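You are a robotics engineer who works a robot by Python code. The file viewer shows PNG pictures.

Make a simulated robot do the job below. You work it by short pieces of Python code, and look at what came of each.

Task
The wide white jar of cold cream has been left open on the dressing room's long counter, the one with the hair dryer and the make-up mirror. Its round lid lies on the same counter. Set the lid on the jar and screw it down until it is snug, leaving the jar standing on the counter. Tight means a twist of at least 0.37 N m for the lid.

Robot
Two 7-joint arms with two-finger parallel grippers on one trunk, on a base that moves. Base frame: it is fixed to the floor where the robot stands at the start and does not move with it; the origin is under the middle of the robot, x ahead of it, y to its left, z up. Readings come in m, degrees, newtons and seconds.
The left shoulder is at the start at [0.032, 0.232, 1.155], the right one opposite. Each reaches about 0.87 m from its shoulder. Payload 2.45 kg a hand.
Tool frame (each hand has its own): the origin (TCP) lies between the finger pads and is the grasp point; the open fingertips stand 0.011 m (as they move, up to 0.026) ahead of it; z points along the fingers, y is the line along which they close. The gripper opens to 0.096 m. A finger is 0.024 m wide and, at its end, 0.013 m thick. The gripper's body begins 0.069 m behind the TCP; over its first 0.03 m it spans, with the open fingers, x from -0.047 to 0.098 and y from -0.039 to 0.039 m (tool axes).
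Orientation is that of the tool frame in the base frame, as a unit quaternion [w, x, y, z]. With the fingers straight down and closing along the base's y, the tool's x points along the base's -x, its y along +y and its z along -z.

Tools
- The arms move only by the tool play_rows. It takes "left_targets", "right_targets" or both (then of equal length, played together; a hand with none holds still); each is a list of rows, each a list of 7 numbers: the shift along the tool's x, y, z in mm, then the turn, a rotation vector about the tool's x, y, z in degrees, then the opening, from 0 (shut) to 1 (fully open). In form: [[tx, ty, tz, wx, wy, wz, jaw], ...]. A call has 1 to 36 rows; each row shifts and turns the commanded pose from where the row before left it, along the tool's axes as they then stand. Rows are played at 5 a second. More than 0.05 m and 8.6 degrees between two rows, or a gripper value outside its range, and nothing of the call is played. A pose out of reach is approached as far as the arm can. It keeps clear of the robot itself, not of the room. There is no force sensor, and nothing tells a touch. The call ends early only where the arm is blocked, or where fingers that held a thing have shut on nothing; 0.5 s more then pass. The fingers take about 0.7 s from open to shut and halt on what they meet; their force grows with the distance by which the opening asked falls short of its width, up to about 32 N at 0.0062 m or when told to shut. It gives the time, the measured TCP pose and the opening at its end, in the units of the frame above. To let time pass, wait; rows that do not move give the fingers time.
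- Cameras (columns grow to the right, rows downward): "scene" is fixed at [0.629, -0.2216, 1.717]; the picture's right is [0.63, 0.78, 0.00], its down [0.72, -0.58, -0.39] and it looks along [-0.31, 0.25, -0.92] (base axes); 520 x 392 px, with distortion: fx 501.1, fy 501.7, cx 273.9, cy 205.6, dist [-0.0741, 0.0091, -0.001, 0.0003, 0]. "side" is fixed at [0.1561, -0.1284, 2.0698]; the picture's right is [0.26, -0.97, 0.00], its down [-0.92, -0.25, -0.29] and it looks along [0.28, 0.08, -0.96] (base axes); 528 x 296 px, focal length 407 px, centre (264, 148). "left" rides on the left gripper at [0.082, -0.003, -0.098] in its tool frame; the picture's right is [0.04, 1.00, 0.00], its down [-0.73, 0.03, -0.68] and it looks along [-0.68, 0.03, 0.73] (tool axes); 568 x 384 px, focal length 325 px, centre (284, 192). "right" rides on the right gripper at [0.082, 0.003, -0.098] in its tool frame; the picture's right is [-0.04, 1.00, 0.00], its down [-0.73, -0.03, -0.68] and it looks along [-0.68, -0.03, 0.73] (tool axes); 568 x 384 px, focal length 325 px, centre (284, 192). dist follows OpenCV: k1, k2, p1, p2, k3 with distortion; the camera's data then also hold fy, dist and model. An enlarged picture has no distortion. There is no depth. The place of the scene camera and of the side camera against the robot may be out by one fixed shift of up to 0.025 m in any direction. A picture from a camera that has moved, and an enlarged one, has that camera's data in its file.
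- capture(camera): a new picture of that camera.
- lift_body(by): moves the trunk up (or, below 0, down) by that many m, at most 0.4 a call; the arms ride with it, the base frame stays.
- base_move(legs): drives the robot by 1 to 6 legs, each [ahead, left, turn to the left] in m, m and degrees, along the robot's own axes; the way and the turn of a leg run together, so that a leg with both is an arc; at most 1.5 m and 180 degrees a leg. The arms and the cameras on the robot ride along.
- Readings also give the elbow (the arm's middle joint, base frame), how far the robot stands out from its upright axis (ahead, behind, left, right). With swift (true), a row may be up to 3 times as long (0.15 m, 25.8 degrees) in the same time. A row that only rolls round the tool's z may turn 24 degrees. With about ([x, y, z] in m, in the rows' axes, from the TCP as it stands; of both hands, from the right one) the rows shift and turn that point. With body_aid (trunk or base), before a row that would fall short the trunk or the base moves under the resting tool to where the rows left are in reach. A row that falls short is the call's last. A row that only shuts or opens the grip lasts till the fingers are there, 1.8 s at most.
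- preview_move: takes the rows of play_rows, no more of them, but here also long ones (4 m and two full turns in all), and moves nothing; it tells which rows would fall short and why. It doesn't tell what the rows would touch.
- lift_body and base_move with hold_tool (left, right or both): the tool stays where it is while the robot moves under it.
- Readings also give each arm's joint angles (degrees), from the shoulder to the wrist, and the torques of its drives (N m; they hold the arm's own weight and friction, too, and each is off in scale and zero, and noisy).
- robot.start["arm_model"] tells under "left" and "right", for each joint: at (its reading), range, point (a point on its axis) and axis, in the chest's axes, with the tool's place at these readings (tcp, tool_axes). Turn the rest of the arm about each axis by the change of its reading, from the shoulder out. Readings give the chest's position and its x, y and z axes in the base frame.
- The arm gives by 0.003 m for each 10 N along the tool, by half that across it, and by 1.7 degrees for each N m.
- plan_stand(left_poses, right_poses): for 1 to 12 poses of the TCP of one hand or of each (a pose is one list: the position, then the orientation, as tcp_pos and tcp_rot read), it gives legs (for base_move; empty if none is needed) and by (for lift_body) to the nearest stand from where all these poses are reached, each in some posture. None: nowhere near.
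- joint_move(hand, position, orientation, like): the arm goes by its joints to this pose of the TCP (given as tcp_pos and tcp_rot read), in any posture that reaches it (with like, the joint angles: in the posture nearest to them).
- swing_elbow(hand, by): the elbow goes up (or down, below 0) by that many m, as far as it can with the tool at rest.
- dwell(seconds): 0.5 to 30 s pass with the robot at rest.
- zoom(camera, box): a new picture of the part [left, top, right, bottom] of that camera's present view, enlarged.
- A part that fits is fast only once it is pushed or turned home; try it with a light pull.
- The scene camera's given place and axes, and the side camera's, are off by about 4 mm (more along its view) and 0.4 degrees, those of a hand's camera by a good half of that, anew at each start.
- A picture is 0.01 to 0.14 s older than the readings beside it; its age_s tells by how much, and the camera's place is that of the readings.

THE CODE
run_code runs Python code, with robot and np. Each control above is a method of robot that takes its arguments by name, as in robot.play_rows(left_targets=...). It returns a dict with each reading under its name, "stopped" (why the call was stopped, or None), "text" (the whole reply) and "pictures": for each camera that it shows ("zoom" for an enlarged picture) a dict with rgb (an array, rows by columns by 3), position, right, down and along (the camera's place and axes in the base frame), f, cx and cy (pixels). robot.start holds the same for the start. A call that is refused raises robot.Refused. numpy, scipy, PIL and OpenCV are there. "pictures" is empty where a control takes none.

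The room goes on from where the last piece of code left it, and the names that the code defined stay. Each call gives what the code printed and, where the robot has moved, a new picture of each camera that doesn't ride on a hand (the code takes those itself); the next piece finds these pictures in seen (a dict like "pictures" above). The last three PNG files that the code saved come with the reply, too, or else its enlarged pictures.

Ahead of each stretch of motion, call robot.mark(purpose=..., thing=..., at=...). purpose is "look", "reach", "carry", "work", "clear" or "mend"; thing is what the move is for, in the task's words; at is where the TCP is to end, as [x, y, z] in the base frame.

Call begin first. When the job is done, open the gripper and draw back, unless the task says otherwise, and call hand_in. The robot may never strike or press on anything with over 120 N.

Request:
begin()

```text
The code runs in /workdir/runs/start0.
t: 0.0
left_tcp_pos: [0.4477, 0.0649, 1.2333]
left_tcp_rot: [0.0, 0.0, 1.0, 0.0]
left_opening: 0.0961
left_joint angles: [117.2, 21.1, -73.6, 85.3, -67.8, 115.2, -107.4]
left_joint torques: [18.85, 3.0, 5.44, -1.96, 0.1, -0.11, 0.13]
left_elbow: [0.3281, 0.328, 1.2967]
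right_tcp_pos: [0.386, -0.2398, 1.2115]
right_tcp_rot: [-0.001, 0.0, 1.0, 0.001]
right_opening: 0.0963
right_joint angles: [121.1, 51.3, -77.6, 108.1, -60.6, 115.2, -114.5]
right_joint torques: [13.68, -1.98, 6.87, -3.28, -0.08, 0.11, 0.04]
right_elbow: [0.2392, -0.4794, 1.2693]
trunk travel left (down, up): [-0.323, 0.244]
robot x, y, heading: [-0.0011, -0.0008, 0.1]
stands out: [0.495, 0.275, 0.402, 0.556]
chest position: [0.017, -0.0013, 1.1549]
chest axes: [[0.9981, 0.0001, -0.0621], [0.0, 1.0, 0.0012], [0.0621, -0.0012, 0.9981]]
at 0 s; pictures: scene, side
```

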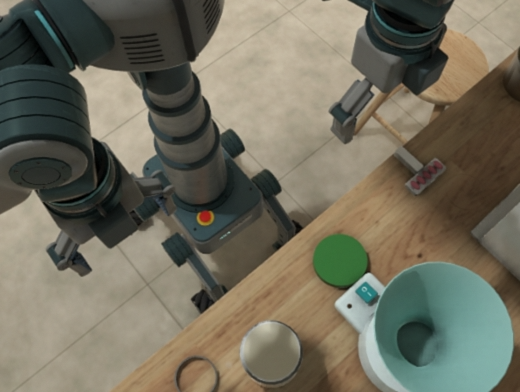

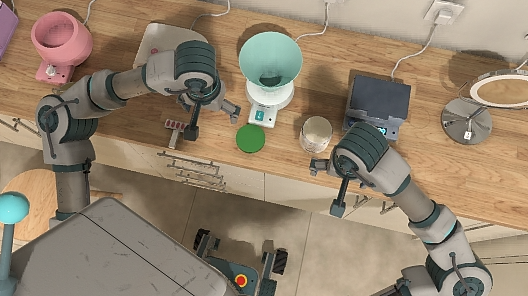

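```python
from PIL import Image
import json
print({k:(v if k not in('pictures',) else None) for k,v in robot.start.items()})
def save(p,name,scale=1):
    im=Image.fromarray(p['rgb'])
    if scale!=1: im=im.resize((int(im.width*scale),int(im.height*scale)),Image.LANCZOS)
    im.save(name)
def info(p): return {k:(np.round(v,4).tolist() if k!='rgb' and not isinstance(v,str) else None) for k,v in p.items()}
z1=robot.zoom(camera='scene',box=[220,215,400,392])['pictures']['zoom']; save(z1,'z1.png'); print(info(z1),z1['rgb'].shape)
z2=robot.zoom(camera='side',box=[220,90,350,175])['pictures']['zoom']; save(z2,'z2.png'); print(info(z2),z2['rgb'].shape)
z3=robot.zoom(camera='side',box=[0,0,528,296])['pictures']['zoom']; save(z3,'z3.png',2); print(info(z3),z3['rgb'].shape)
```

```text
{'stopped': None, 'text': 't: 0.0\nleft_tcp_pos: [0.4477, 0.0649, 1.2333]\nleft_tcp_rot: [0.0, 0.0, 1.0, 0.0]\nleft_opening: 0.0961\nleft_joint angles: [117.2, 21.1, -73.6, 85.3, -67.8, 115.2, -107.4]\nleft_joint torques: [18.85, 3.0, 5.44, -1.96, 0.1, -0.11, 0.13]\nleft_elbow: [0.3281, 0.328, 1.2967]\nright_tcp_pos: [0.386, -0.2398, 1.2115]\nright_tcp_rot: [-0.001, 0.0, 1.0, 0.001]\nright_opening: 0.0963\nright_joint angles: [121.1, 51.3, -77.6, 108.1, -60.6, 115.2, -114.5]\nright_joint torques: [13.68, -1.98, 6.87, -3.28, -0.08, 0.11, 0.04]\nright_elbow: [0.2392, -0.4794, 1.2693]\ntrunk travel left (down, up): [-0.323, 0.244]\nrobot x, y, heading: [-0.0011, -0.0008, 0.1]\nstands out: [0.495, 0.275, 0.402, 0.556]\nchest position: [0.017, -0.0013, 1.1549]\nchest axes: [[0.9981, 0.0001, -0.0621], [0.0, 1.0, 0.0012], [0.0621, -0.0012, 0.9981]]', 't': 0.0, 'left_tcp_pos': [0.4477, 0.0649, 1.2333], 'left_tcp_rot': [0.0, 0.0, 1.0, 0.0], 'left_opening': 0.0961, 'left_joint angles': [117.2, 21.1, -73.6, 85.3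, -67.8, 115.2, -107.4], 'left_joint torques': [18.85, 3.0, 5.44, -1.96, 0.1, -0.11, 0.13], 'left_elbow': [0.3281, 0.328, 1.2967], 'right_tcp_pos': [0.386, -0.2398, 1.2115], 'right_tcp_rot': [-0.001, 0.0, 1.0, 0.001], 'right_opening': 0.0963, 'right_joint angles': [121.1, 51.3, -77.6, 108.1, -60.6, 115.2, -114.5], 'right_joint torques': [13.68, -1.98, 6.87, -3.28, -0.08, 0.11, 0.04], 'right_elbow': [0.2392, -0.4794, 1.2693], 'trunk travel left (down, up)': [-0.323, 0.244], 'robot x, y, heading': [-0.0011, -0.0008, 0.1], 'stands out': [0.495, 0.275, 0.402, 0.556], 'chest position': [0.017, -0.0013, 1.1549], 'chest axes': [[0.9981, 0.0001, -0.0621], [0.0, 1.0, 0.0012], [0.0621, -0.0012, 0.9981]], 'pictures': None, 'arm_model': {'left': {'at': [117.21, 21.07, -73.64, 85.34, -67.81, 115.17, -107.43], 'range': [[-66.0, 170.0], [-23.0, 147.0], [-147.0, 147.0], [2.0, 144.0], [-164.0, 164.0], [-115.0, 115.0], [-172.0, 172.0]], 'point': [[0.0153, 0.1628, 0.0009], [0.0153, 0.2338, 0.0008], [0.1006, 0.2709, 0.045], [0.3049, 0.3302, 0.1607], [0.3542, 0.2558, 0.2176], [0.4065, 0.07, 0.3132], [0.4101, 0.0699, 0.2583]], 'axis': [[-0.0001, -1.0, 0.0012], [-0.4608, 0.0011, 0.8875], [-0.8282, -0.3601, -0.4295], [0.532, -0.2639, -0.8046], [-0.243, 0.8627, -0.4436], [0.952, 0.2999, 0.0618], [-0.0653, 0.0017, 0.9979]], 'slides': [False, False, False, False, False, False, False], 'tcp': [0.42, 0.0697, 0.107], 'tool_axes': [[-0.9979, -0.0004, -0.0653], [-0.0003, 1.0, -0.0017], [0.0653, -0.0017, -0.9979]]}, 'right': {'at': [121.06, 51.26, -77.62, 108.13, -60.63, 115.2, -114.48], 'range': [[-66.0, 170.0], [-23.0, 147.0], [-147.0, 147.0], [2.0, 144.0], [-164.0, 164.0], [-115.0, 115.0], [-172.0, 172.0]], 'point': [[0.0153, -0.16, 0.0013], [0.0153, -0.231, 0.0013], [0.0703, -0.3112, 0.0349], [0.2152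, -0.4799, 0.1308], [0.2709, -0.4131, 0.1911], [0.3455, -0.2355, 0.2876], [0.3491, -0.2356, 0.2328]], 'axis': [[-0.0001, -1.0, 0.0012], [0.5194, -0.0011, -0.8545], [0.5347, -0.7796, 0.326], [-0.6503, -0.1332, 0.7479], [0.3464, 0.8242, 0.448], [-0.9081, 0.4143, -0.06], [0.0652, -0.0016, -0.9979]], 'slides': [False, False, False, False, False, False, False], 'tcp': [0.359, -0.2359, 0.0815], 'tool_axes': [[-0.9979, 0.0, -0.0652], [0.0001, 1.0, -0.0015], [0.0652, -0.0016, -0.9979]]}}}
{'position': [0.629, -0.2216, 1.717], 'right': [0.6277, 0.7785, 0.0], 'down': [0.716, -0.5773, -0.3926], 'along': [-0.3056, 0.2464, -0.9197], 'f': 1091.1, 'cx': 179.9, 'cy': -20.6, 'age_s': 0.108, 'rgb': None} (392, 520, 3)
{'position': [0.1561, -0.1284, 2.0698], 'right': [0.2618, -0.9651, 0.0], 'down': [-0.9222, -0.2502, -0.2948], 'along': [0.2845, 0.0772, -0.9556], 'f': 1416.0, 'cx': 190.9, 'cy': 202.0, 'age_s': 0.129, 'rgb': None} (296, 528, 3)
{'position': [0.1561, -0.1284, 2.0698], 'right': [0.2618, -0.9651, 0.0], 'down': [-0.9222, -0.2502, -0.2948], 'along': [0.2845, 0.0772, -0.9556], 'f': 406.6, 'cx': 264.0, 'cy': 148.0, 'age_s': 0.129, 'rgb': None} (296, 528, 3)
at 0 s; pictures: z1.png, z2.png, z3.png
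```

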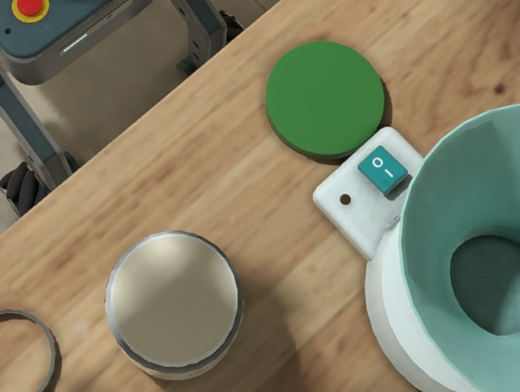

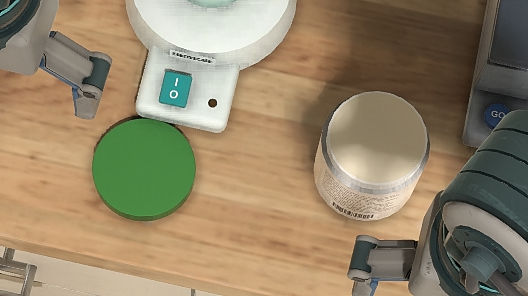

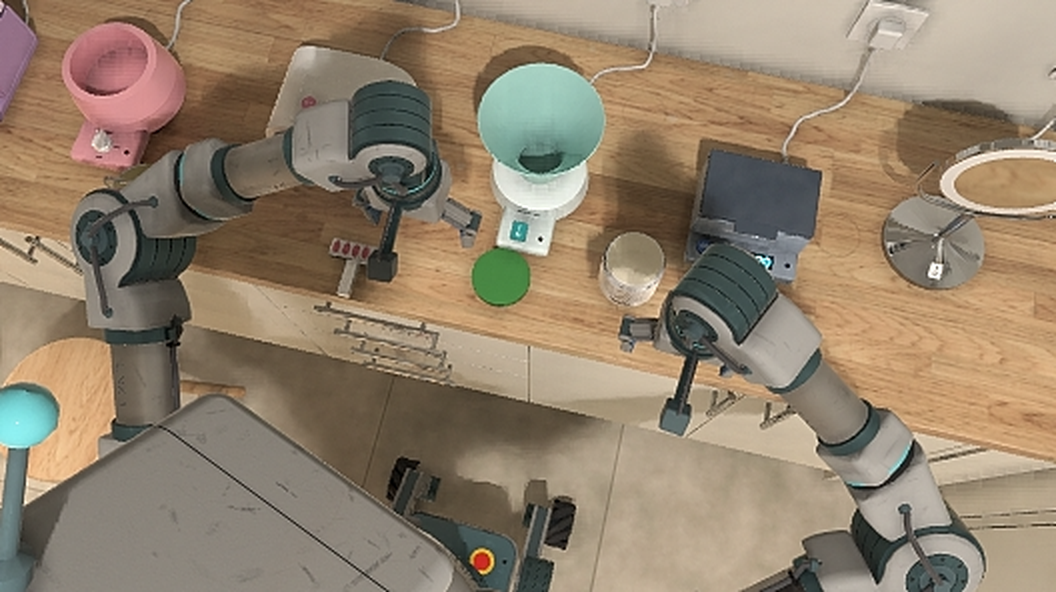

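```python
L0=robot.capture(camera='left')['pictures']['left']; save(L0,'L0.png',2); print(info(L0))
R0=robot.capture(camera='right')['pictures']['right']; save(R0,'R0.png',2); print(info(R0))
S0=robot.zoom(camera='scene',box=[0,0,520,392])['pictures']['zoom']; save(S0,'S0.png',2); print(info(S0))
```

```text
{'position': [0.3649, 0.0643, 1.3308], 'right': [-0.0401, 0.9992, 0.0017], 'down': [0.7336, 0.0282, 0.6791], 'along': [0.6785, 0.0285, -0.7341], 'f': 325.1, 'cx': 284.0, 'cy': 192.0, 'age_s': 0.113, 'rgb': None}
{'position': [0.3043, -0.2363, 1.3093], 'right': [0.04, 0.9992, 0.0006], 'down': [0.7344, -0.0297, 0.6781], 'along': [0.6776, -0.0267, -0.735], 'f': 325.1, 'cx': 284.0, 'cy': 192.0, 'age_s': 0.127, 'rgb': None}
{'position': [0.629, -0.2216, 1.717], 'right': [0.6277, 0.7785, 0.0], 'down': [0.716, -0.5773, -0.3926], 'along': [-0.3056, 0.2464, -0.9197], 'f': 484.1, 'cx': 274.5, 'cy': 205.1, 'age_s': 0.108, 'rgb': None}
at 0 s; pictures: L0.png, R0.png, S0.png
```

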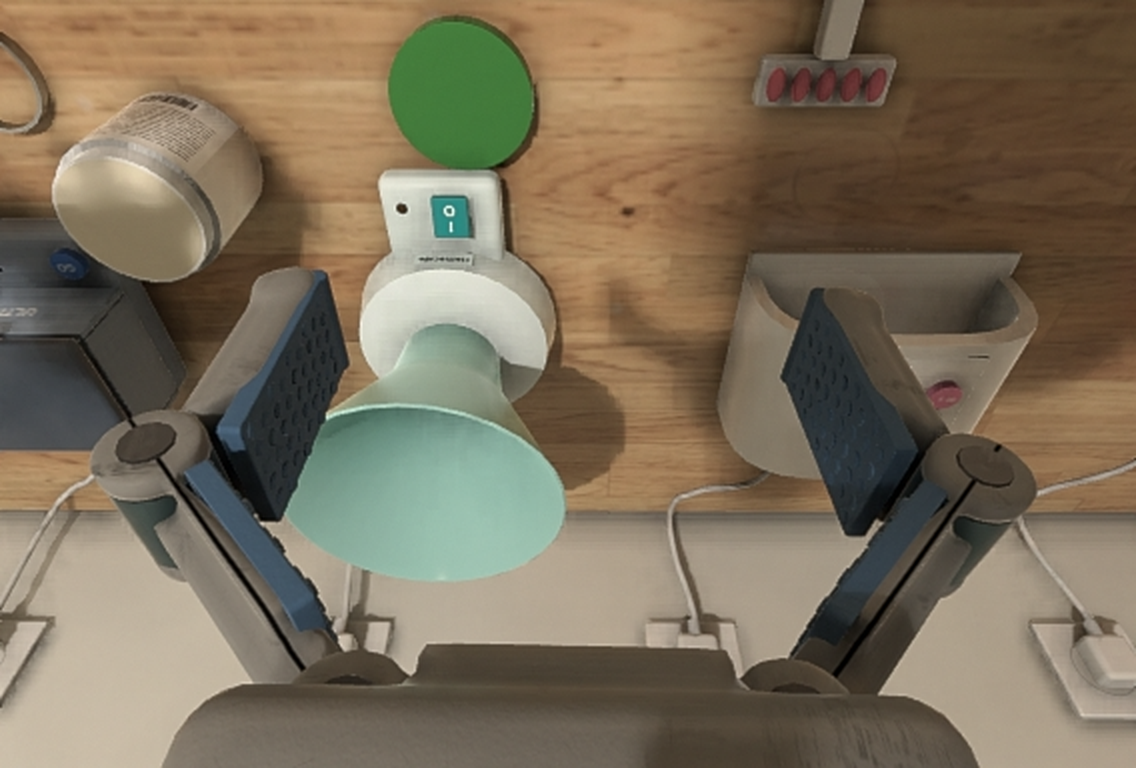

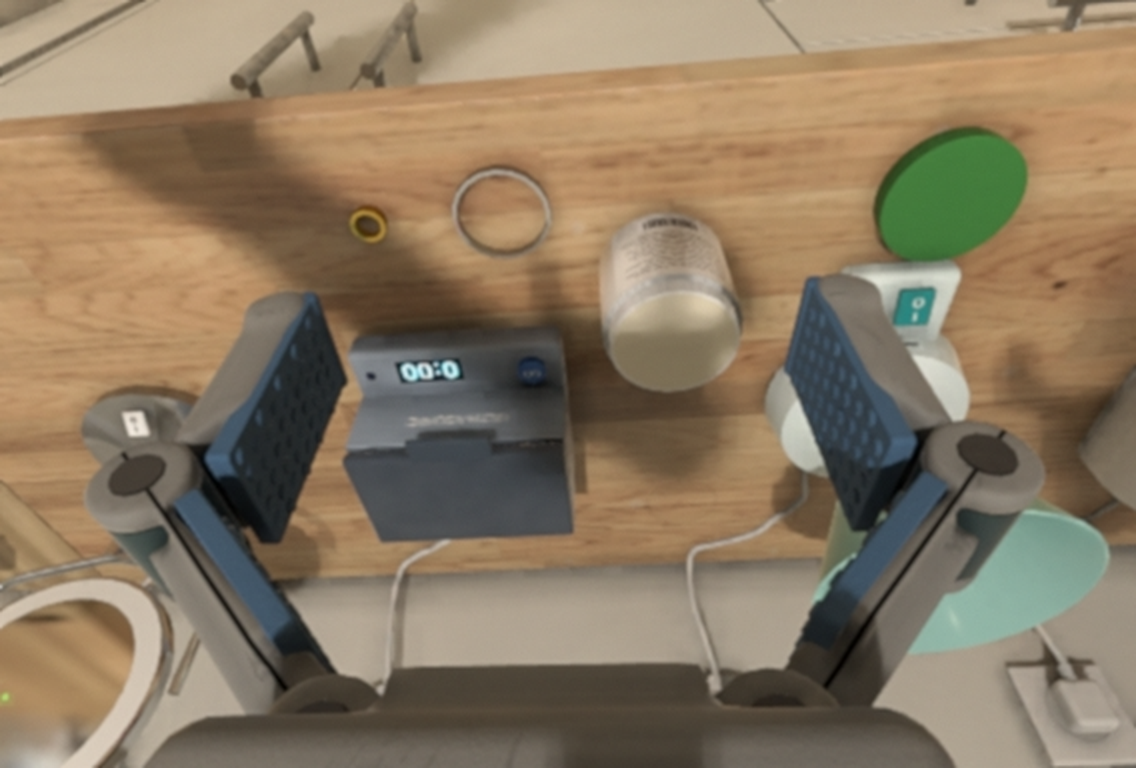

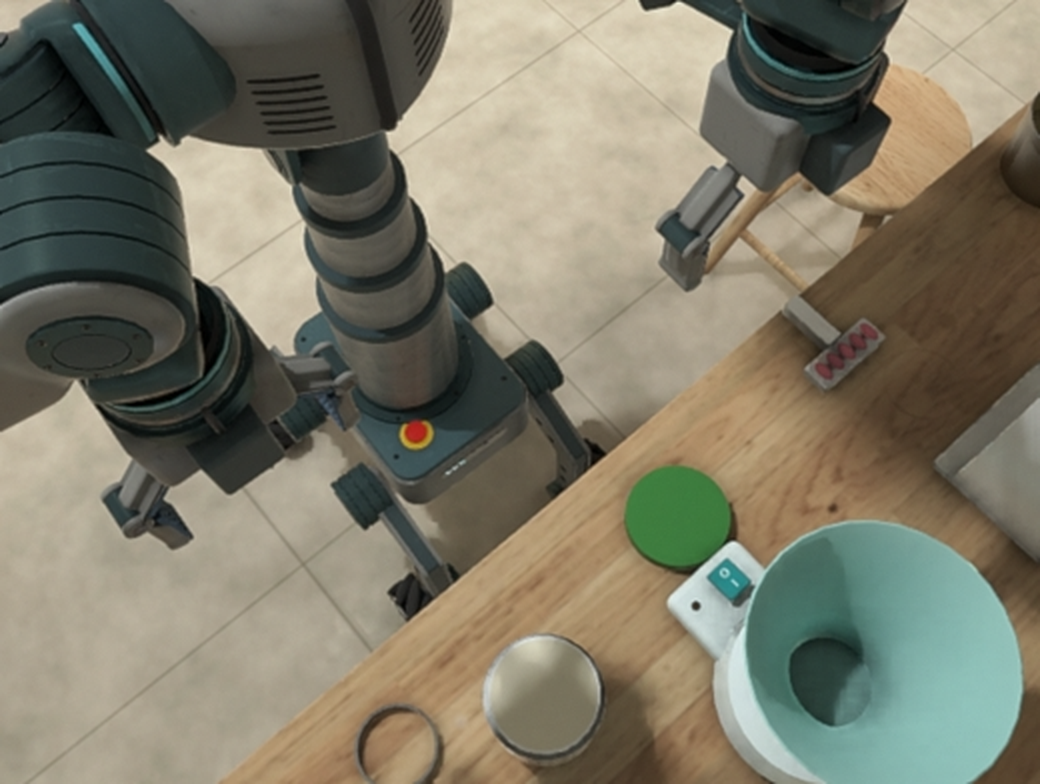

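```python
def Z(cam,box,name=None,scale=2):
    p=robot.zoom(camera=cam,box=box)['pictures']['zoom']
    if name: save(p,name,scale)
    return p
Lj=Z('left',[0,35,170,150],'Lj.png'); Rj=Z('right',[260,100,410,201],'Rj.png'); Dj=Z('side',[275,110,357,156],'Dj.png')
for p in (Lj,Rj,Dj): print(info(p),p['rgb'].shape)
```

```text
{'position': [0.3649, 0.0643, 1.3308], 'right': [-0.0401, 0.9992, 0.0017], 'down': [0.7336, 0.0282, 0.6791], 'along': [0.6785, 0.0285, -0.7341], 'f': 1085.6, 'cx': 948.3, 'cy': 524.2, 'age_s': 0.113, 'rgb': None} (384, 568, 3)
{'position': [0.3043, -0.2363, 1.3093], 'right': [0.04, 0.9992, 0.0006], 'down': [0.7344, -0.0297, 0.6781], 'along': [0.6776, -0.0267, -0.735], 'f': 1231.1, 'cx': 90.9, 'cy': 349.1, 'age_s': 0.127, 'rgb': None} (384, 568, 3)
{'position': [0.1561, -0.1284, 2.0698], 'right': [0.2618, -0.9651, 0.0], 'down': [-0.9222, -0.2502, -0.2948], 'along': [0.2845, 0.0772, -0.9556], 'f': 2616.6, 'cx': -70.6, 'cy': 244.5, 'age_s': 0.129, 'rgb': None} (296, 528, 3)
at 0 s; pictures: Lj.png, Rj.png, Dj.png
```

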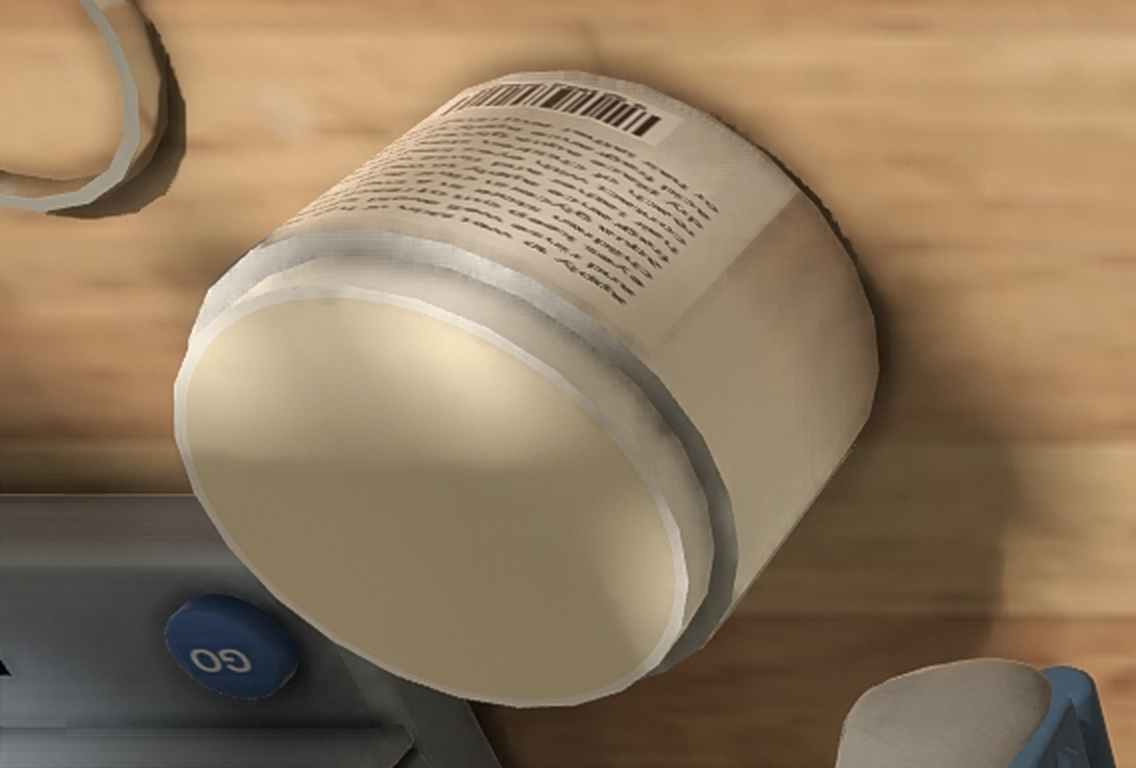

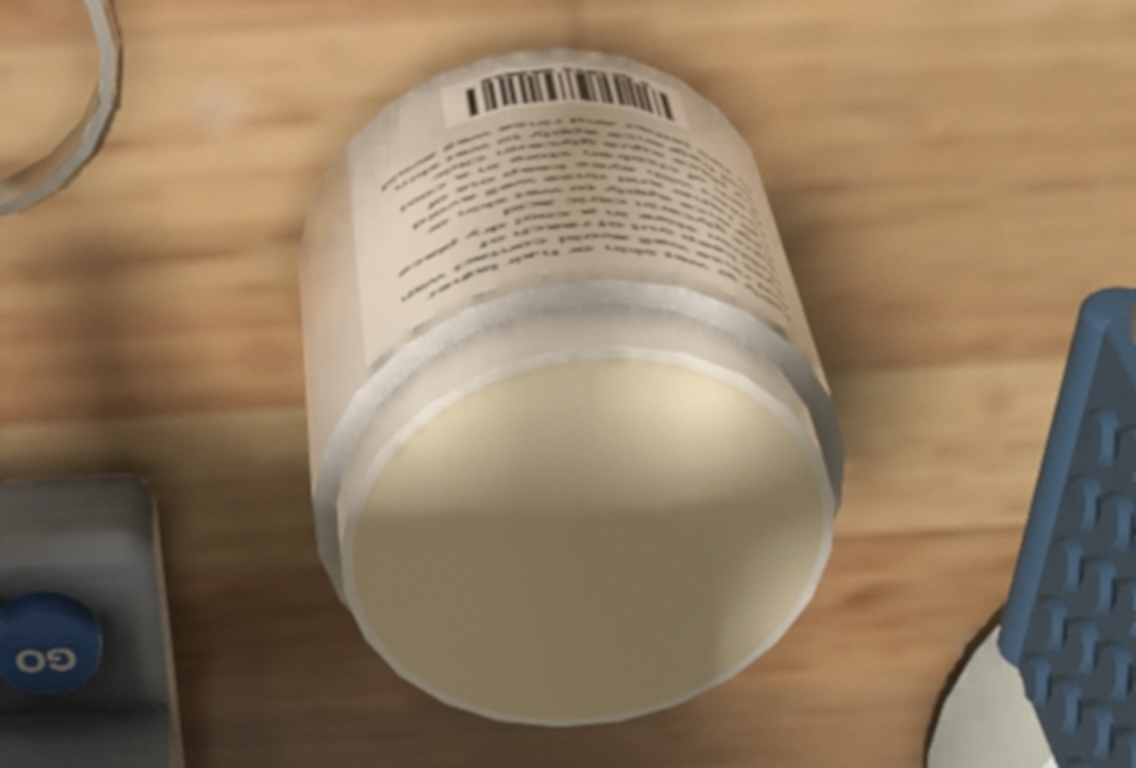

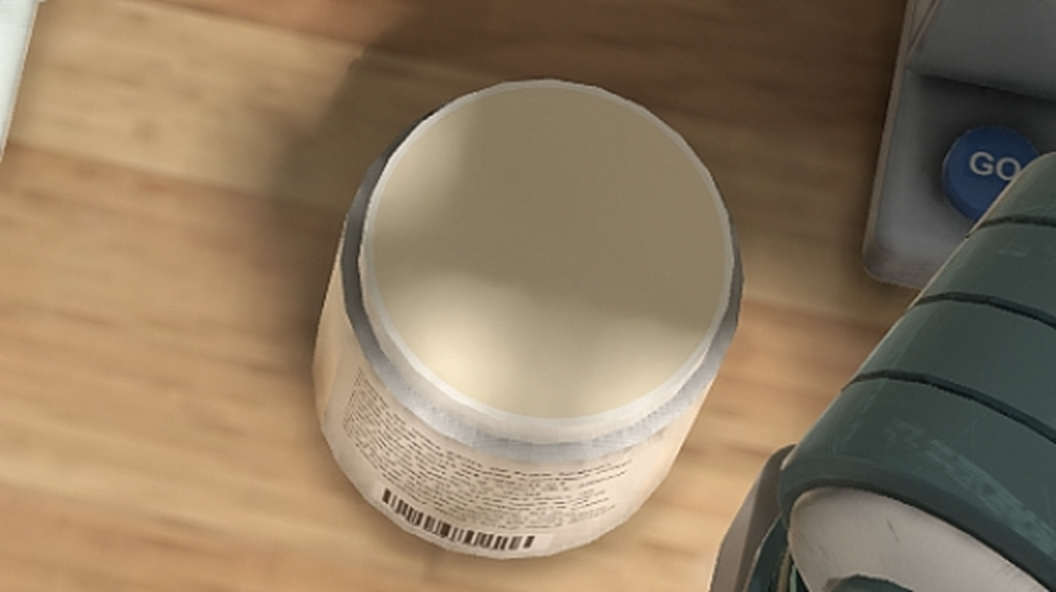

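```python
Ll=Z('left',[160,0,300,95],'Ll.png'); Rl=Z('right',[405,55,545,150],'Rl.png'); Dl=Z('side',[215,115,290,157],'Dl.png')
for p in (Ll,Rl,Dl): print(info(p),p['rgb'].shape)
```

```text
{'position': [0.3649, 0.0643, 1.3308], 'right': [-0.0401, 0.9992, 0.0017], 'down': [0.7336, 0.0282, 0.6791], 'along': [0.6785, 0.0285, -0.7341], 'f': 1314.1, 'cx': 502.3, 'cy': 776.1, 'age_s': 0.113, 'rgb': None} (384, 568, 3)
{'position': [0.3043, -0.2363, 1.3093], 'right': [0.04, 0.9992, 0.0006], 'down': [0.7344, -0.0297, 0.6781], 'along': [0.6776, -0.0267, -0.735], 'f': 1314.1, 'cx': -488.0, 'cy': 553.8, 'age_s': 0.127, 'rgb': None} (384, 568, 3)
{'position': [0.1561, -0.1284, 2.0698], 'right': [0.2618, -0.9651, 0.0], 'down': [-0.9222, -0.2502, -0.2948], 'along': [0.2845, 0.0772, -0.9556], 'f': 2862.7, 'cx': 345.0, 'cy': 232.5, 'age_s': 0.129, 'rgb': None} (296, 528, 3)
at 0 s; pictures: Ll.png, Rl.png, Dl.png
```

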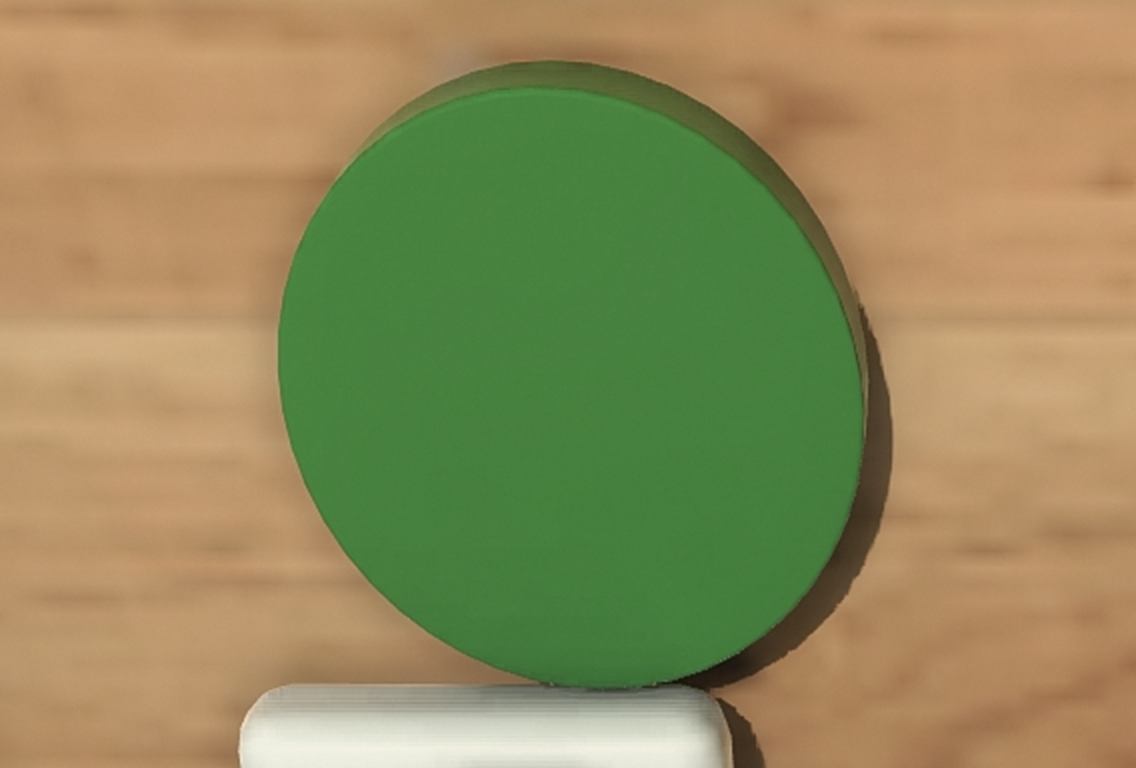

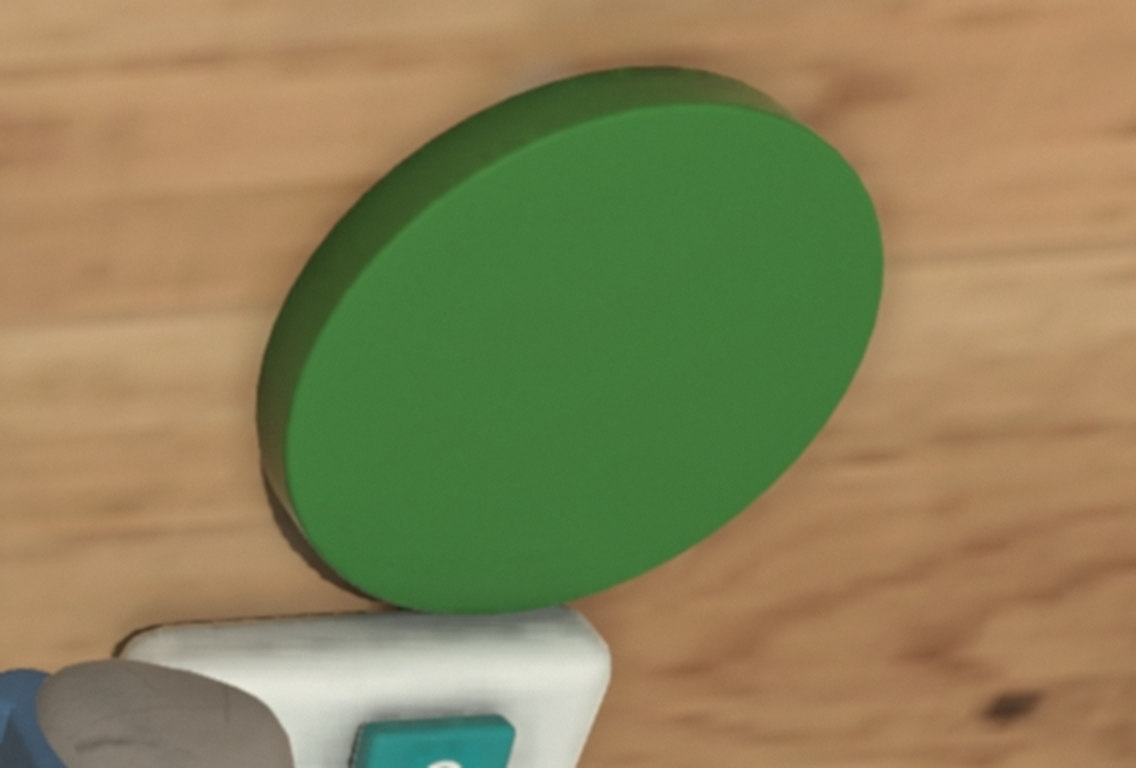

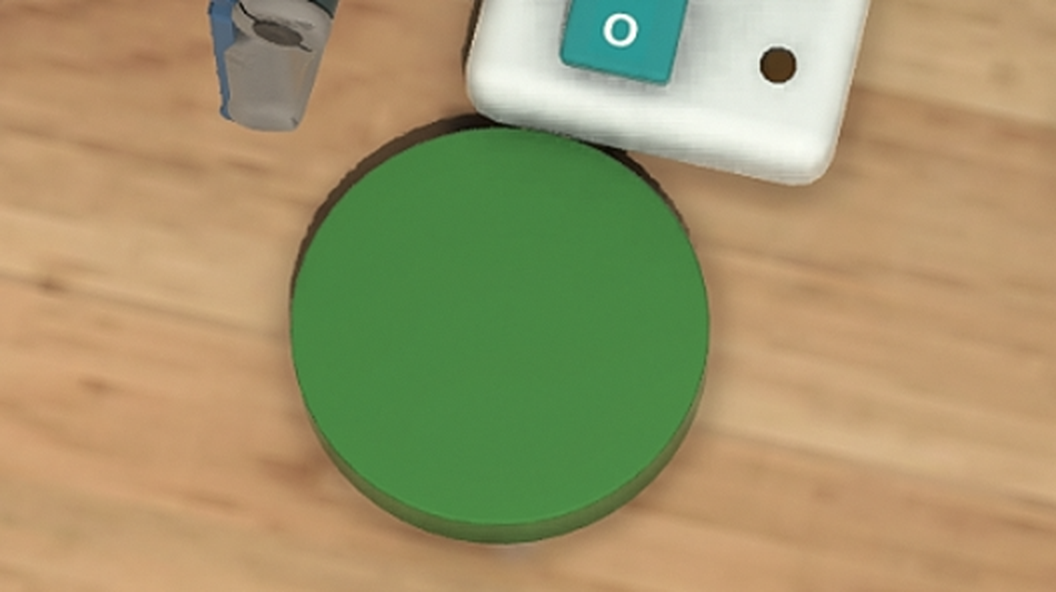

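```python
from scipy.optimize import least_squares
from scipy.spatial.transform import Rotation as Rot
def ray(p,u,v):
    d=np.array(p['along'])+np.array(p['right'])*(u-p['cx'])/p['f']+np.array(p['down'])*(v-p['cy'])/p['f']
    return np.array(p['position'],float),d/np.linalg.norm(d)
def onz(p,u,v,z):
    o,d=ray(p,u,v); return o+d*(z-o[2])/d[2]
def proj(p,X):
    d=np.atleast_2d(X)-np.array(p['position']); a=d@np.array(p['along'])
    return np.c_[p['cx']+p['f']*(d@np.array(p['right']))/a, p['cy']+p['f']*(d@np.array(p['down']))/a]
def tri(obs):
    A=np.zeros((3,3));b=np.zeros(3);rs=[]
    for p,u,v in obs:
        o,d=ray(p,u,v);M=np.eye(3)-np.outer(d,d);A+=M;b+=M@o;rs.append((o,M))
    X=np.linalg.solve(A,b); return X,[round(float(np.linalg.norm(M@(X-o)))*1000,1) for o,M in rs]
def circ(obs,z=None,r=None,x0=(0.45,-0.1,0.9,0.04),s=2):
    def res(x):
        zz=x[2] if z is None else z; rr=x[3] if r is None else r
        out=[np.linalg.norm(onz(p,u/s,v/s,zz)[:2]-x[:2])-rr for p,pts in obs for u,v in pts]
        return np.r_[out,(x[2]-zz),(x[3]-rr)]*1000
    q=least_squares(res,x0); return np.round(q.x,4),round(float(np.sqrt(np.mean(q.fun**2))),2)
lidL=[(278,355),(295,250),(345,170),(430,110),(540,87),(650,110),(750,170),(830,280),(863,420),(840,540),(780,622),(690,675),(600,688),(480,660),(380,595),(305,485)]
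lidR=[(287,450),(310,345),(370,260),(460,185),(570,128),(700,103),(800,122),(860,180),(884,265),(860,365),(790,468),(690,550),(580,598),(480,613),(380,598),(310,535)]
lidD=[(291,320),(320,225),(400,153),(500,127),(600,150),(680,225),(709,325),(680,425),(600,500),(500,524),(400,498),(320,425)]
jarL=[(174,410),(190,345),(235,305),(330,285),(440,305),(560,372),(650,470),(688,580),(675,645),(620,692),(540,708),(420,688),(300,618),(200,495)]
jarR=[(341,565),(355,490),(410,420),(500,368),(610,346),(720,365),(800,425),(834,510),(815,590),(750,665),(660,713),(560,727),(460,708),(380,655)]
jarD=[(364,255),(385,165),(450,100),(545,79),(640,103),(710,170),(735,255),(710,345),(640,407),(550,427),(460,405),(390,340)]
print('lid LR',circ([(Ll,lidL),(Rl,lidR)]))
print('lid LRD',circ([(Ll,lidL),(Rl,lidR),(Dl,lidD)]))
print('jar LR',circ([(Lj,jarL),(Rj,jarR)]))
print('jar LRD',circ([(Lj,jarL),(Rj,jarR),(Dj,jarD)]))
print('knot',tri([(L0,628/2,211/2),(Rl,1010/2,707/2)]), tri([(L0,628/2,211/2),(Rl,1010/2,707/2),(S0,833/2,508/2)]))
print('GO',tri([(Lj,221/2,661/2),(Rj,46/2,660/2)]),tri([(Lj,221/2,661/2),(Rj,46/2,660/2),(Dj,995/2,165/2)]))
print('O',tri([(L0,449/2,211/2),(R0,917/2,303/2)]),tri([(L0,449/2,211/2),(R0,917/2,303/2),(Dl,310,15),(z1,378,162)]))
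```

```text
lid LR (array([0.5123, 0.005 , 0.9206, 0.0442]), 1.0)
lid LRD (array([0.5149, 0.0073, 0.918 , 0.0446]), 2.75)
jar LR (array([ 0.5629, -0.1791,  0.9933,  0.0404]), 1.46)
jar LRD (array([ 0.5647, -0.1772,  0.9929,  0.0406]), 3.01)
knot (array([0.58966889, 0.11669037, 0.90543487]), [1.6, 1.6]) (array([0.58842736, 0.12012182, 0.90875388]), [4.0, 5.2, 8.4])
GO (array([ 0.62903041, -0.27590672,  0.94241154]), [1.5, 1.5]) (array([ 0.63058115, -0.27317927,  0.94348216]), [3.8, 3.1, 6.0])
O (array([ 0.57601172, -0.00525093,  0.94036498]), [1.6, 1.6]) (array([ 5.74942387e-01, -8.67309975e-04,  9.45599320e-01]), [4.4, 6.5, 4.8, 7.2])
at 0 s; pictures: none, as the robot has not moved
```

```python
for nm,p,pts,z in [('lidL',Ll,lidL,.9206),('lidR',Rl,lidR,.9206),('lidD',Dl,lidD,.9206),('jarL',Lj,jarL,.9933),('jarR',Rj,jarR,.9933),('jarD',Dj,jarD,.9933)]:
    print(nm,circ([(p,pts)],z=z))
def zfit(p,pts,c,r,s=2):
    q=least_squares(lambda x:[1000*(np.linalg.norm(onz(p,u/s,v/s,x[0])[:2]-c)-r) for u,v in pts],[0.92]); return q.x.round(4),np.round(q.fun,1)
cL=circ([(Ll,lidL)],z=.9206)[0]; cR=circ([(Rl,lidR)],z=.9206)[0]
print('lid bottom',zfit(Ll,[(550,60),(650,80),(750,137),(450,80)],cL[:2],cL[3]),zfit(Rl,[(650,66),(530,90),(400,163),(300,275),(258,400)],cR[:2],cR[3]))
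jL=circ([(Lj,jarL)],z=.9933)[0]; jR=circ([(Rj,jarR)],z=.9933)[0]
def zrfit(p,pts,c,s=2):
    q=least_squares(lambda x:[1000*(np.linalg.norm(onz(p,u/s,v/s,x[0])[:2]-c)-x[1]) for u,v in pts],[0.95,0.044]); return q.x.round(4),np.round(q.fun,1)
print('shoulder',zrfit(Lj,[(205,295),(270,238),(350,228),(450,242),(560,292),(650,368),(710,450),(738,545),(730,610)],jL[:2]),zrfit(Rj,[(314,510),(335,425),(400,345),(500,295),(610,280),(720,295),(800,355),(843,450)],jR[:2]))
print('neck base',zrfit(Lj,[(250,287),(330,257),(430,266),(550,320),(640,395),(700,490),(712,565)],jL[:2]))
print('bottom',zrfit(Lj,[(500,77),(570,70),(660,90),(760,150),(830,220),(870,310),(878,380)],jL[:2]),zrfit(Rj,[(302,245),(345,150),(420,85),(500,55),(570,48),(660,67),(740,135)],jR[:2]))
# steamer funnel rim
fun=circ([(L0,[(420,404),(490,420),(545,455),(565,505),(540,552),(450,580),(360,568),(300,535),(330,415)]),(S0,[(865,520),(790,545),(750,610),(760,690),(820,760),(1000,740),(1020,670),(990,590),(940,543)]),(z3,[(478,120),(500,78),(545,63),(590,85),(605,125),(585,165),(540,182),(497,163)])],x0=(0.65,0,1.1,0.08)); print('funnel',fun)
print('panel corners',[onz(L0,u/2,v/2,.93).round(3) for u,v in [(380,180),(500,180),(503,255),(392,255)]])
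print('edge',[onz(R0,u/2,v/2,.905).round(3) for u,v in [(0,142),(560,97),(1130,52)]],[onz(S0,u/2,v/2,.905).round(3) for u,v in [(225,778),(620,445),(900,215)]])
print('bangle',circ([(R0,[(453,212),(500,168),(551,212),(505,256)])],z=.912))
print('ring',onz(R0,368/2,224/2,.91))
print('box',[onz(R0,u/2,v/2,z).round(3) for u,v,z in [(562,330,.935),(352,340,.935)]],tri([(R0,570/2,441/2),(L0,76/2,337/2)]),tri([(R0,573/2,531/2),(z3,708/2,152/2)]))
print('razor?',[onz(L0,u/2,v/2,.92).round(3) for u,v in [(755,105),(895,57),(840,0)]],onz(S0,790/2,305/2,.92))
```

```text
lidL (array([0.5109, 0.0054, 0.9206, 0.0441]), 0.14)
lidR (array([0.5136, 0.0046, 0.9206, 0.0443]), 0.29)
lidD (array([0.5181, 0.0114, 0.9206, 0.0442]), 0.18)
jarL (array([ 0.5608, -0.1783,  0.9933,  0.0402]), 0.26)
jarR (array([ 0.5649, -0.1797,  0.9933,  0.0404]), 0.17)
jarD (array([ 0.5685, -0.1725,  0.9933,  0.0406]), 0.2)
lid bottom (array([0.9066]), array([ 0.1, -0.2,  0.1,  0.1])) (array([0.9067]), array([-0. , -0.1,  0.1,  0. , -0.1]))
shoulder (array([0.9815, 0.0446]), array([-0.1,  0.5,  0. ,  0.3,  0.4, -0.2, -0.4, -0.5, -0.1])) (array([0.9802, 0.0445]), array([-0.1, -0. ,  0.4, -0.1, -0.5,  0.5, -0.2,  0. ]))
neck base (array([0.9837, 0.0407]), array([-0. ,  0.2,  0.2, -0.1, -0. , -0.1, -0.2]))
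bottom (array([0.9072, 0.0443]), array([ 0.2,  0.1,  0.2, -0.2,  0.4, -0.6, -0.2])) (array([0.9063, 0.0445]), array([-0.5, -0.7, -0.3, -0.1,  0.3,  0.8,  0.5]))
funnel (array([ 0.6822, -0.0016,  1.1001,  0.0846]), 4.56)
panel corners [array([ 0.559, -0.05 ,  0.93 ]), array([0.556, 0.028, 0.93 ]), array([0.613, 0.029, 0.93 ]), array([ 0.616, -0.05 ,  0.93 ])]
edge [array([ 0.455, -0.6  ,  0.905]), array([ 0.442, -0.246,  0.905]), array([0.43 , 0.082, 0.905])] [array([ 0.444, -0.399,  0.905]), array([0.426, 0.024, 0.905]), array([0.414, 0.402, 0.905])]
bangle (array([ 0.5141, -0.2886,  0.912 ,  0.0325]), 0.22)
ring [ 0.51880174 -0.38093554  0.91      ]
box [array([ 0.596, -0.252,  0.935]), array([ 0.599, -0.407,  0.935])] (array([ 0.64640176, -0.24816376,  0.99610073]), [1.3, 1.3]) (array([ 0.75864543, -0.24412059,  0.99503736]), [6.1, 6.1])
razor? [array([0.506, 0.186, 0.92 ]), array([0.476, 0.262, 0.92 ]), array([0.448, 0.22 , 0.92 ])] [0.42257789 0.23541029 0.92      ]
at 0 s; pictures: none, as the robot has not moved
```

```python
G1=Z('scene',[280,0,480,151],'G1.png'); G2=Z('scene',[0,130,200,281],'G2.png'); G3=Z('side',[280,115,465,225],'G3.png')
print(proj(G3,R0['position'])*2, proj(G3,robot.start['right_tcp_pos'])*2, proj(G1,L0['position'])*2,proj(G1,robot.start['left_tcp_pos'])*2,proj(G2,robot.start['right_tcp_pos'])*2)
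```

```text
[[355.26522798 507.1171534 ]] [[362.46687608 349.49171087]] [[256.2084881   49.18768772]] [[455.85196117 592.51204025]] [[626.57061184 555.76252026]]
at 0 s; pictures: G1.png, G2.png, G3.png
```

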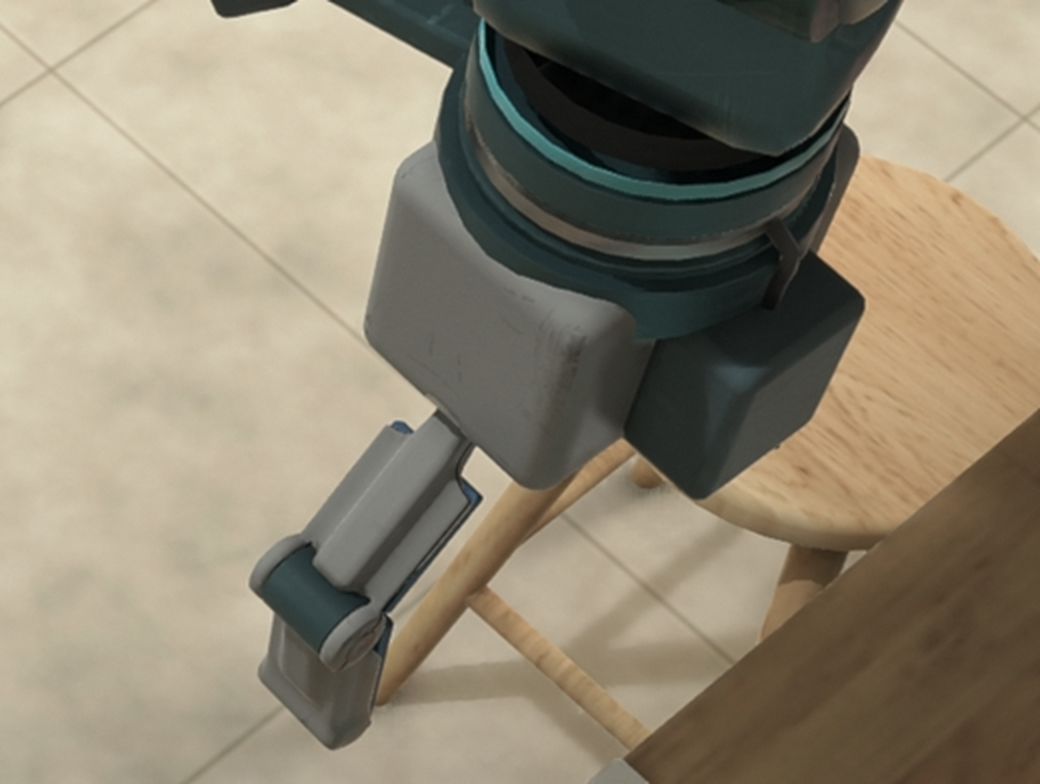

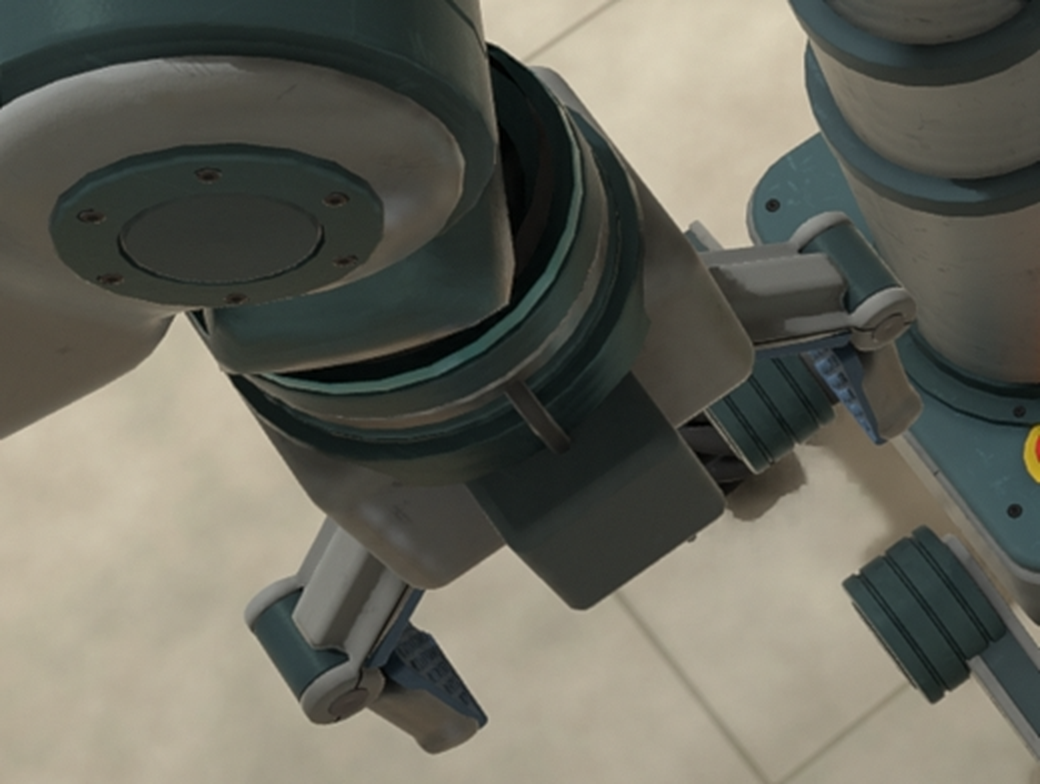

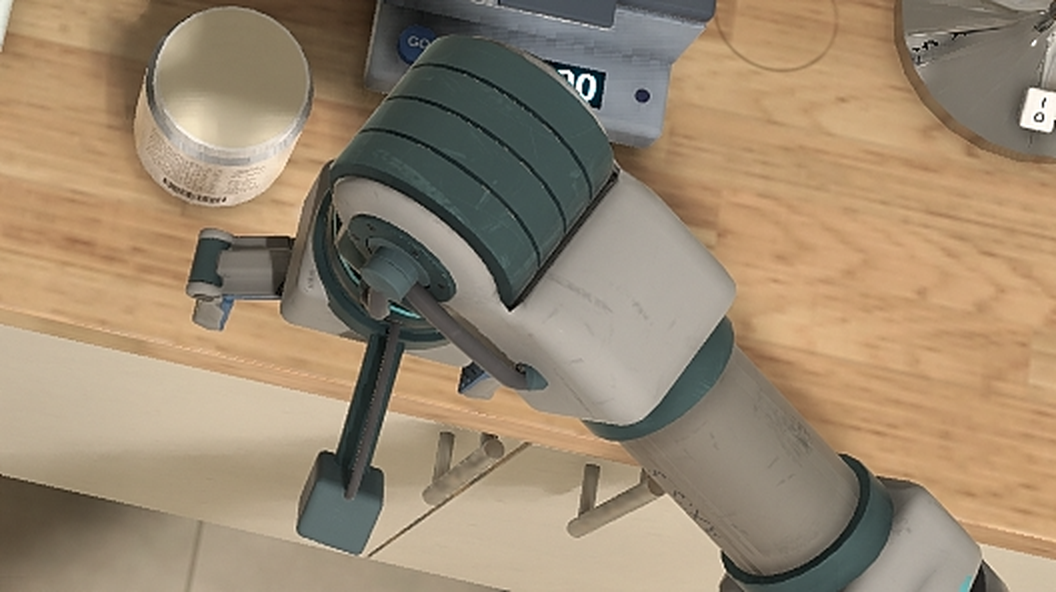

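```python
from scipy.spatial.transform import Slerp
def Q(q): return Rot.from_quat([q[1],q[2],q[3],q[0]])
def toq(R): 
    q=R.as_quat(); return [float(q[3]),float(q[0]),float(q[1]),float(q[2])]
def pose(r,h): return np.array(r[h+'_tcp_pos'],float),Q(r[h+'_tcp_rot'])
def rows_from(p0,R0_,traj):
    rows=[];p=np.array(p0);R=R0_
    for (pn,Rn,j) in traj:
        t=R.inv().apply(np.array(pn)-p)*1000; w=np.degrees((R.inv()*Rn).as_rotvec())
        rows.append([float(x) for x in (*t,*w,j)]); p=np.array(pn);R=Rn
    return rows
def chk(rows):
    a=np.array(rows); return len(rows),round(float(np.linalg.norm(a[:,:3],axis=1).max()),1),round(float(np.linalg.norm(a[:,3:6],axis=1).max()),1)
def ease(n,k=2):
    v=np.ones(n)
    for i in range(min(k,n//2)): v[i]=v[-1-i]=(i+1)/(k+1)
    return np.cumsum(v)/v.sum()
def Rdown(az): # camera (tool x) toward azimuth az
    a=np.radians(az); x=np.array([np.cos(a),np.sin(a),0]); z=np.array([0,0,-1.]); return Rot.from_matrix(np.c_[x,np.cross(z,x),z])
def Rside(head,tilt):
    h,t=np.radians([head,tilt]); z=np.array([np.cos(h)*np.cos(t),np.sin(h)*np.cos(t),-np.sin(t)]); x=np.array([np.cos(h)*np.sin(t),np.sin(h)*np.sin(t),np.cos(t)]); return Rot.from_matrix(np.c_[x,np.cross(z,x),z])
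AM=robot.start['arm_model']
def fk(h,q,r):
    m=AM[h];R=np.eye(3);t=np.zeros(3);pts=[]
    for i in range(7):
        a=np.array(m['axis'][i]);a/=np.linalg.norm(a);c=np.array(m['point'][i])
        pts.append(R@c+t)
        Ri=Rot.from_rotvec(a*np.radians(q[i]-m['at'][i])).as_matrix()
        t=t+R@(c-Ri@c);R=R@Ri
    C=np.array(r['chest axes']).T;o=np.array(r['chest position'])
    return o+C@(R@np.array(m['tcp'])+t),Rot.from_matrix(C@R@np.array(m['tool_axes']).T),[o+C@x for x in pts]
def ik(h,p,R,q0,r):
    lo,hi=np.array(AM[h]['range']).T
    def res(q):
        a,B,_=fk(h,q,r); return np.r_[(a-p)*1000,np.degrees((B.inv()*R).as_rotvec())*3,(q-q0)*0.05]
    s=least_squares(res,np.clip(q0,lo+.01,hi-.01),bounds=(lo,hi)); return s.x,np.linalg.norm(s.fun[:6])
def show(r):
    print('t',r['t'],'stopped',r['stopped'])
    for h in('left','right'):
        p,R=pose(r,h);M=R.as_matrix()
        print(h,p,'x',M[:,0].round(3),'z',M[:,2].round(3),'az',round(np.degrees(np.arctan2(M[1,0],M[0,0])),2),'open',r[h+'_opening'],'\n   q',r[h+'_joint angles'],'tau',r[h+'_joint torques'],'elbow',r[h+'_elbow'])
    print('chest',r['chest position'])
st=robot.start
pl,Rl_=pose(st,'left');pr,Rr_=pose(st,'right')
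JAR=np.array([0.563,-0.179]);LID=np.array([0.512,0.005]);ZC=0.9065
RH=Rside(0,10); pH=np.r_[JAR,0.949]; pPre=pH-RH.apply([0,0,0.075])+[0,0,0.008]
rv=(Rr_.inv()*RH).as_rotvec(); print(np.degrees(rv),np.degrees(np.linalg.norm(rv)),pPre)
for sgn in(1,-1):
    v=rv if sgn==1 else rv*(1-2*np.pi/np.linalg.norm(rv))
    S=ease(24); traj=[(pr+(pPre-pr)*np.array([s**1.5,s,s**1.5]),Rr_*Rot.from_rotvec(v*s),1) for s in S]
    rows=rows_from(pr,Rr_,traj); print(sgn,chk(rows))
    print(robot.preview_move(right_targets=rows)['text'])
    q=np.array(st['right_joint angles'])
    for i,(p,R,j) in enumerate(traj):
        q,e=ik('right',p,R,q,st)
        if i%3==2: print(i,q.round(0),round(e,1),'cam',(p+R.apply([.09,0,-.1])).round(3),'elbow',fk('right',q,st)[2][3].round(3))
```

```text
[-115.79216302   -0.13783147  137.7158108 ] 179.92634203426897 [ 0.48913942 -0.179       0.97002361]
1 (24, 17.5, 8.2)
right hand would fall short: row 17, 18, 19, 20, 21 (row 17: joint 4 at its end (1 is at the shoulder); short by 0.013 m and 7.0 degrees; another posture of the arm reaches the last pose; with body_aid the robot looks for a place from which the rows are in reach)
2 [ 119.   56.  -77.  108.  -59.  107. -105.] 0.0 cam [ 0.299 -0.233  1.305] elbow [ 0.225 -0.5    1.255]
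5 [115.  65. -77. 114. -58.  90. -91.] 0.0 cam [ 0.308 -0.223  1.286] elbow [ 0.191 -0.53   1.225]
8 [110.  74. -79. 123. -62.  70. -75.] 0.0 cam [ 0.321 -0.214  1.26 ] elbow [ 0.148 -0.554  1.196]
11 [104.  82. -83. 132. -76.  48. -53.] 0.0 cam [ 0.336 -0.205  1.229] elbow [ 0.109 -0.568  1.174]
14 [  95.   84.  -87.  141. -117.   32.   -6.] 0.1 cam [ 0.353 -0.197  1.193] elbow [ 0.096 -0.571  1.158]
17 [  52.   76.  -58.  144. -164.   42.   41.] 6.5 cam [ 0.372 -0.19   1.153] elbow [ 0.123 -0.559  1.096]
20 [   3.  -23.    9.  143. -164.   68.  -44.] 2.5 cam [ 0.392 -0.183  1.108] elbow [ 0.063 -0.103  0.837]
23 [  -4.  -23.    6.  136. -164.   49.  -34.] 22.6 cam [ 0.406 -0.179  1.076] elbow [ 0.025 -0.101  0.837]
-1 (24, 17.5, 8.2)
right hand would fall short: row 19, 20, 21, 22, 23, 24 (row 19: joint 3, 7 at its end (1 is at the shoulder); short by 0.017 m and 8.0 degrees; another posture of the arm reaches the last pose; with body_aid the robot looks for a place from which the rows are in reach)
2 [ 129.   47.  -90.  108.  -63.  115. -128.] 0.0 cam [ 0.299 -0.236  1.305] elbow [ 0.241 -0.462  1.305]
5 [ 133.   40.  -99.  113.  -71.  115. -144.] 0.0 cam [ 0.308 -0.229  1.286] elbow [ 0.251 -0.431  1.333]
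8 [ 133.   35. -104.  121.  -83.  115. -157.] 0.0 cam [ 0.321 -0.222  1.26 ] elbow [ 0.267 -0.404  1.34 ]
11 [ 131.   30. -110.  129.  -98.  114. -168.] 0.0 cam [ 0.336 -0.214  1.229] elbow [ 0.285 -0.38   1.337]
14 [ 143.   16. -133.  136. -109.   96. -172.] 0.1 cam [ 0.354 -0.205  1.193] elbow [ 0.267 -0.307  1.396]
17 [ 140.    5. -147.  141. -130.   92. -172.] 2.5 cam [ 0.372 -0.196  1.153] elbow [ 0.286 -0.245  1.388]
20 [ 128.    0. -147.  139. -138.  104. -172.] 59.7 cam [ 0.392 -0.186  1.108] elbow [ 0.33  -0.216  1.328]
23 [ 124.   -4. -147.  137. -138.  106. -172.] 105.7 cam [ 0.406 -0.179  1.076] elbow [ 0.338 -0.189  1.307]
at 0 s; pictures: scene, side
```

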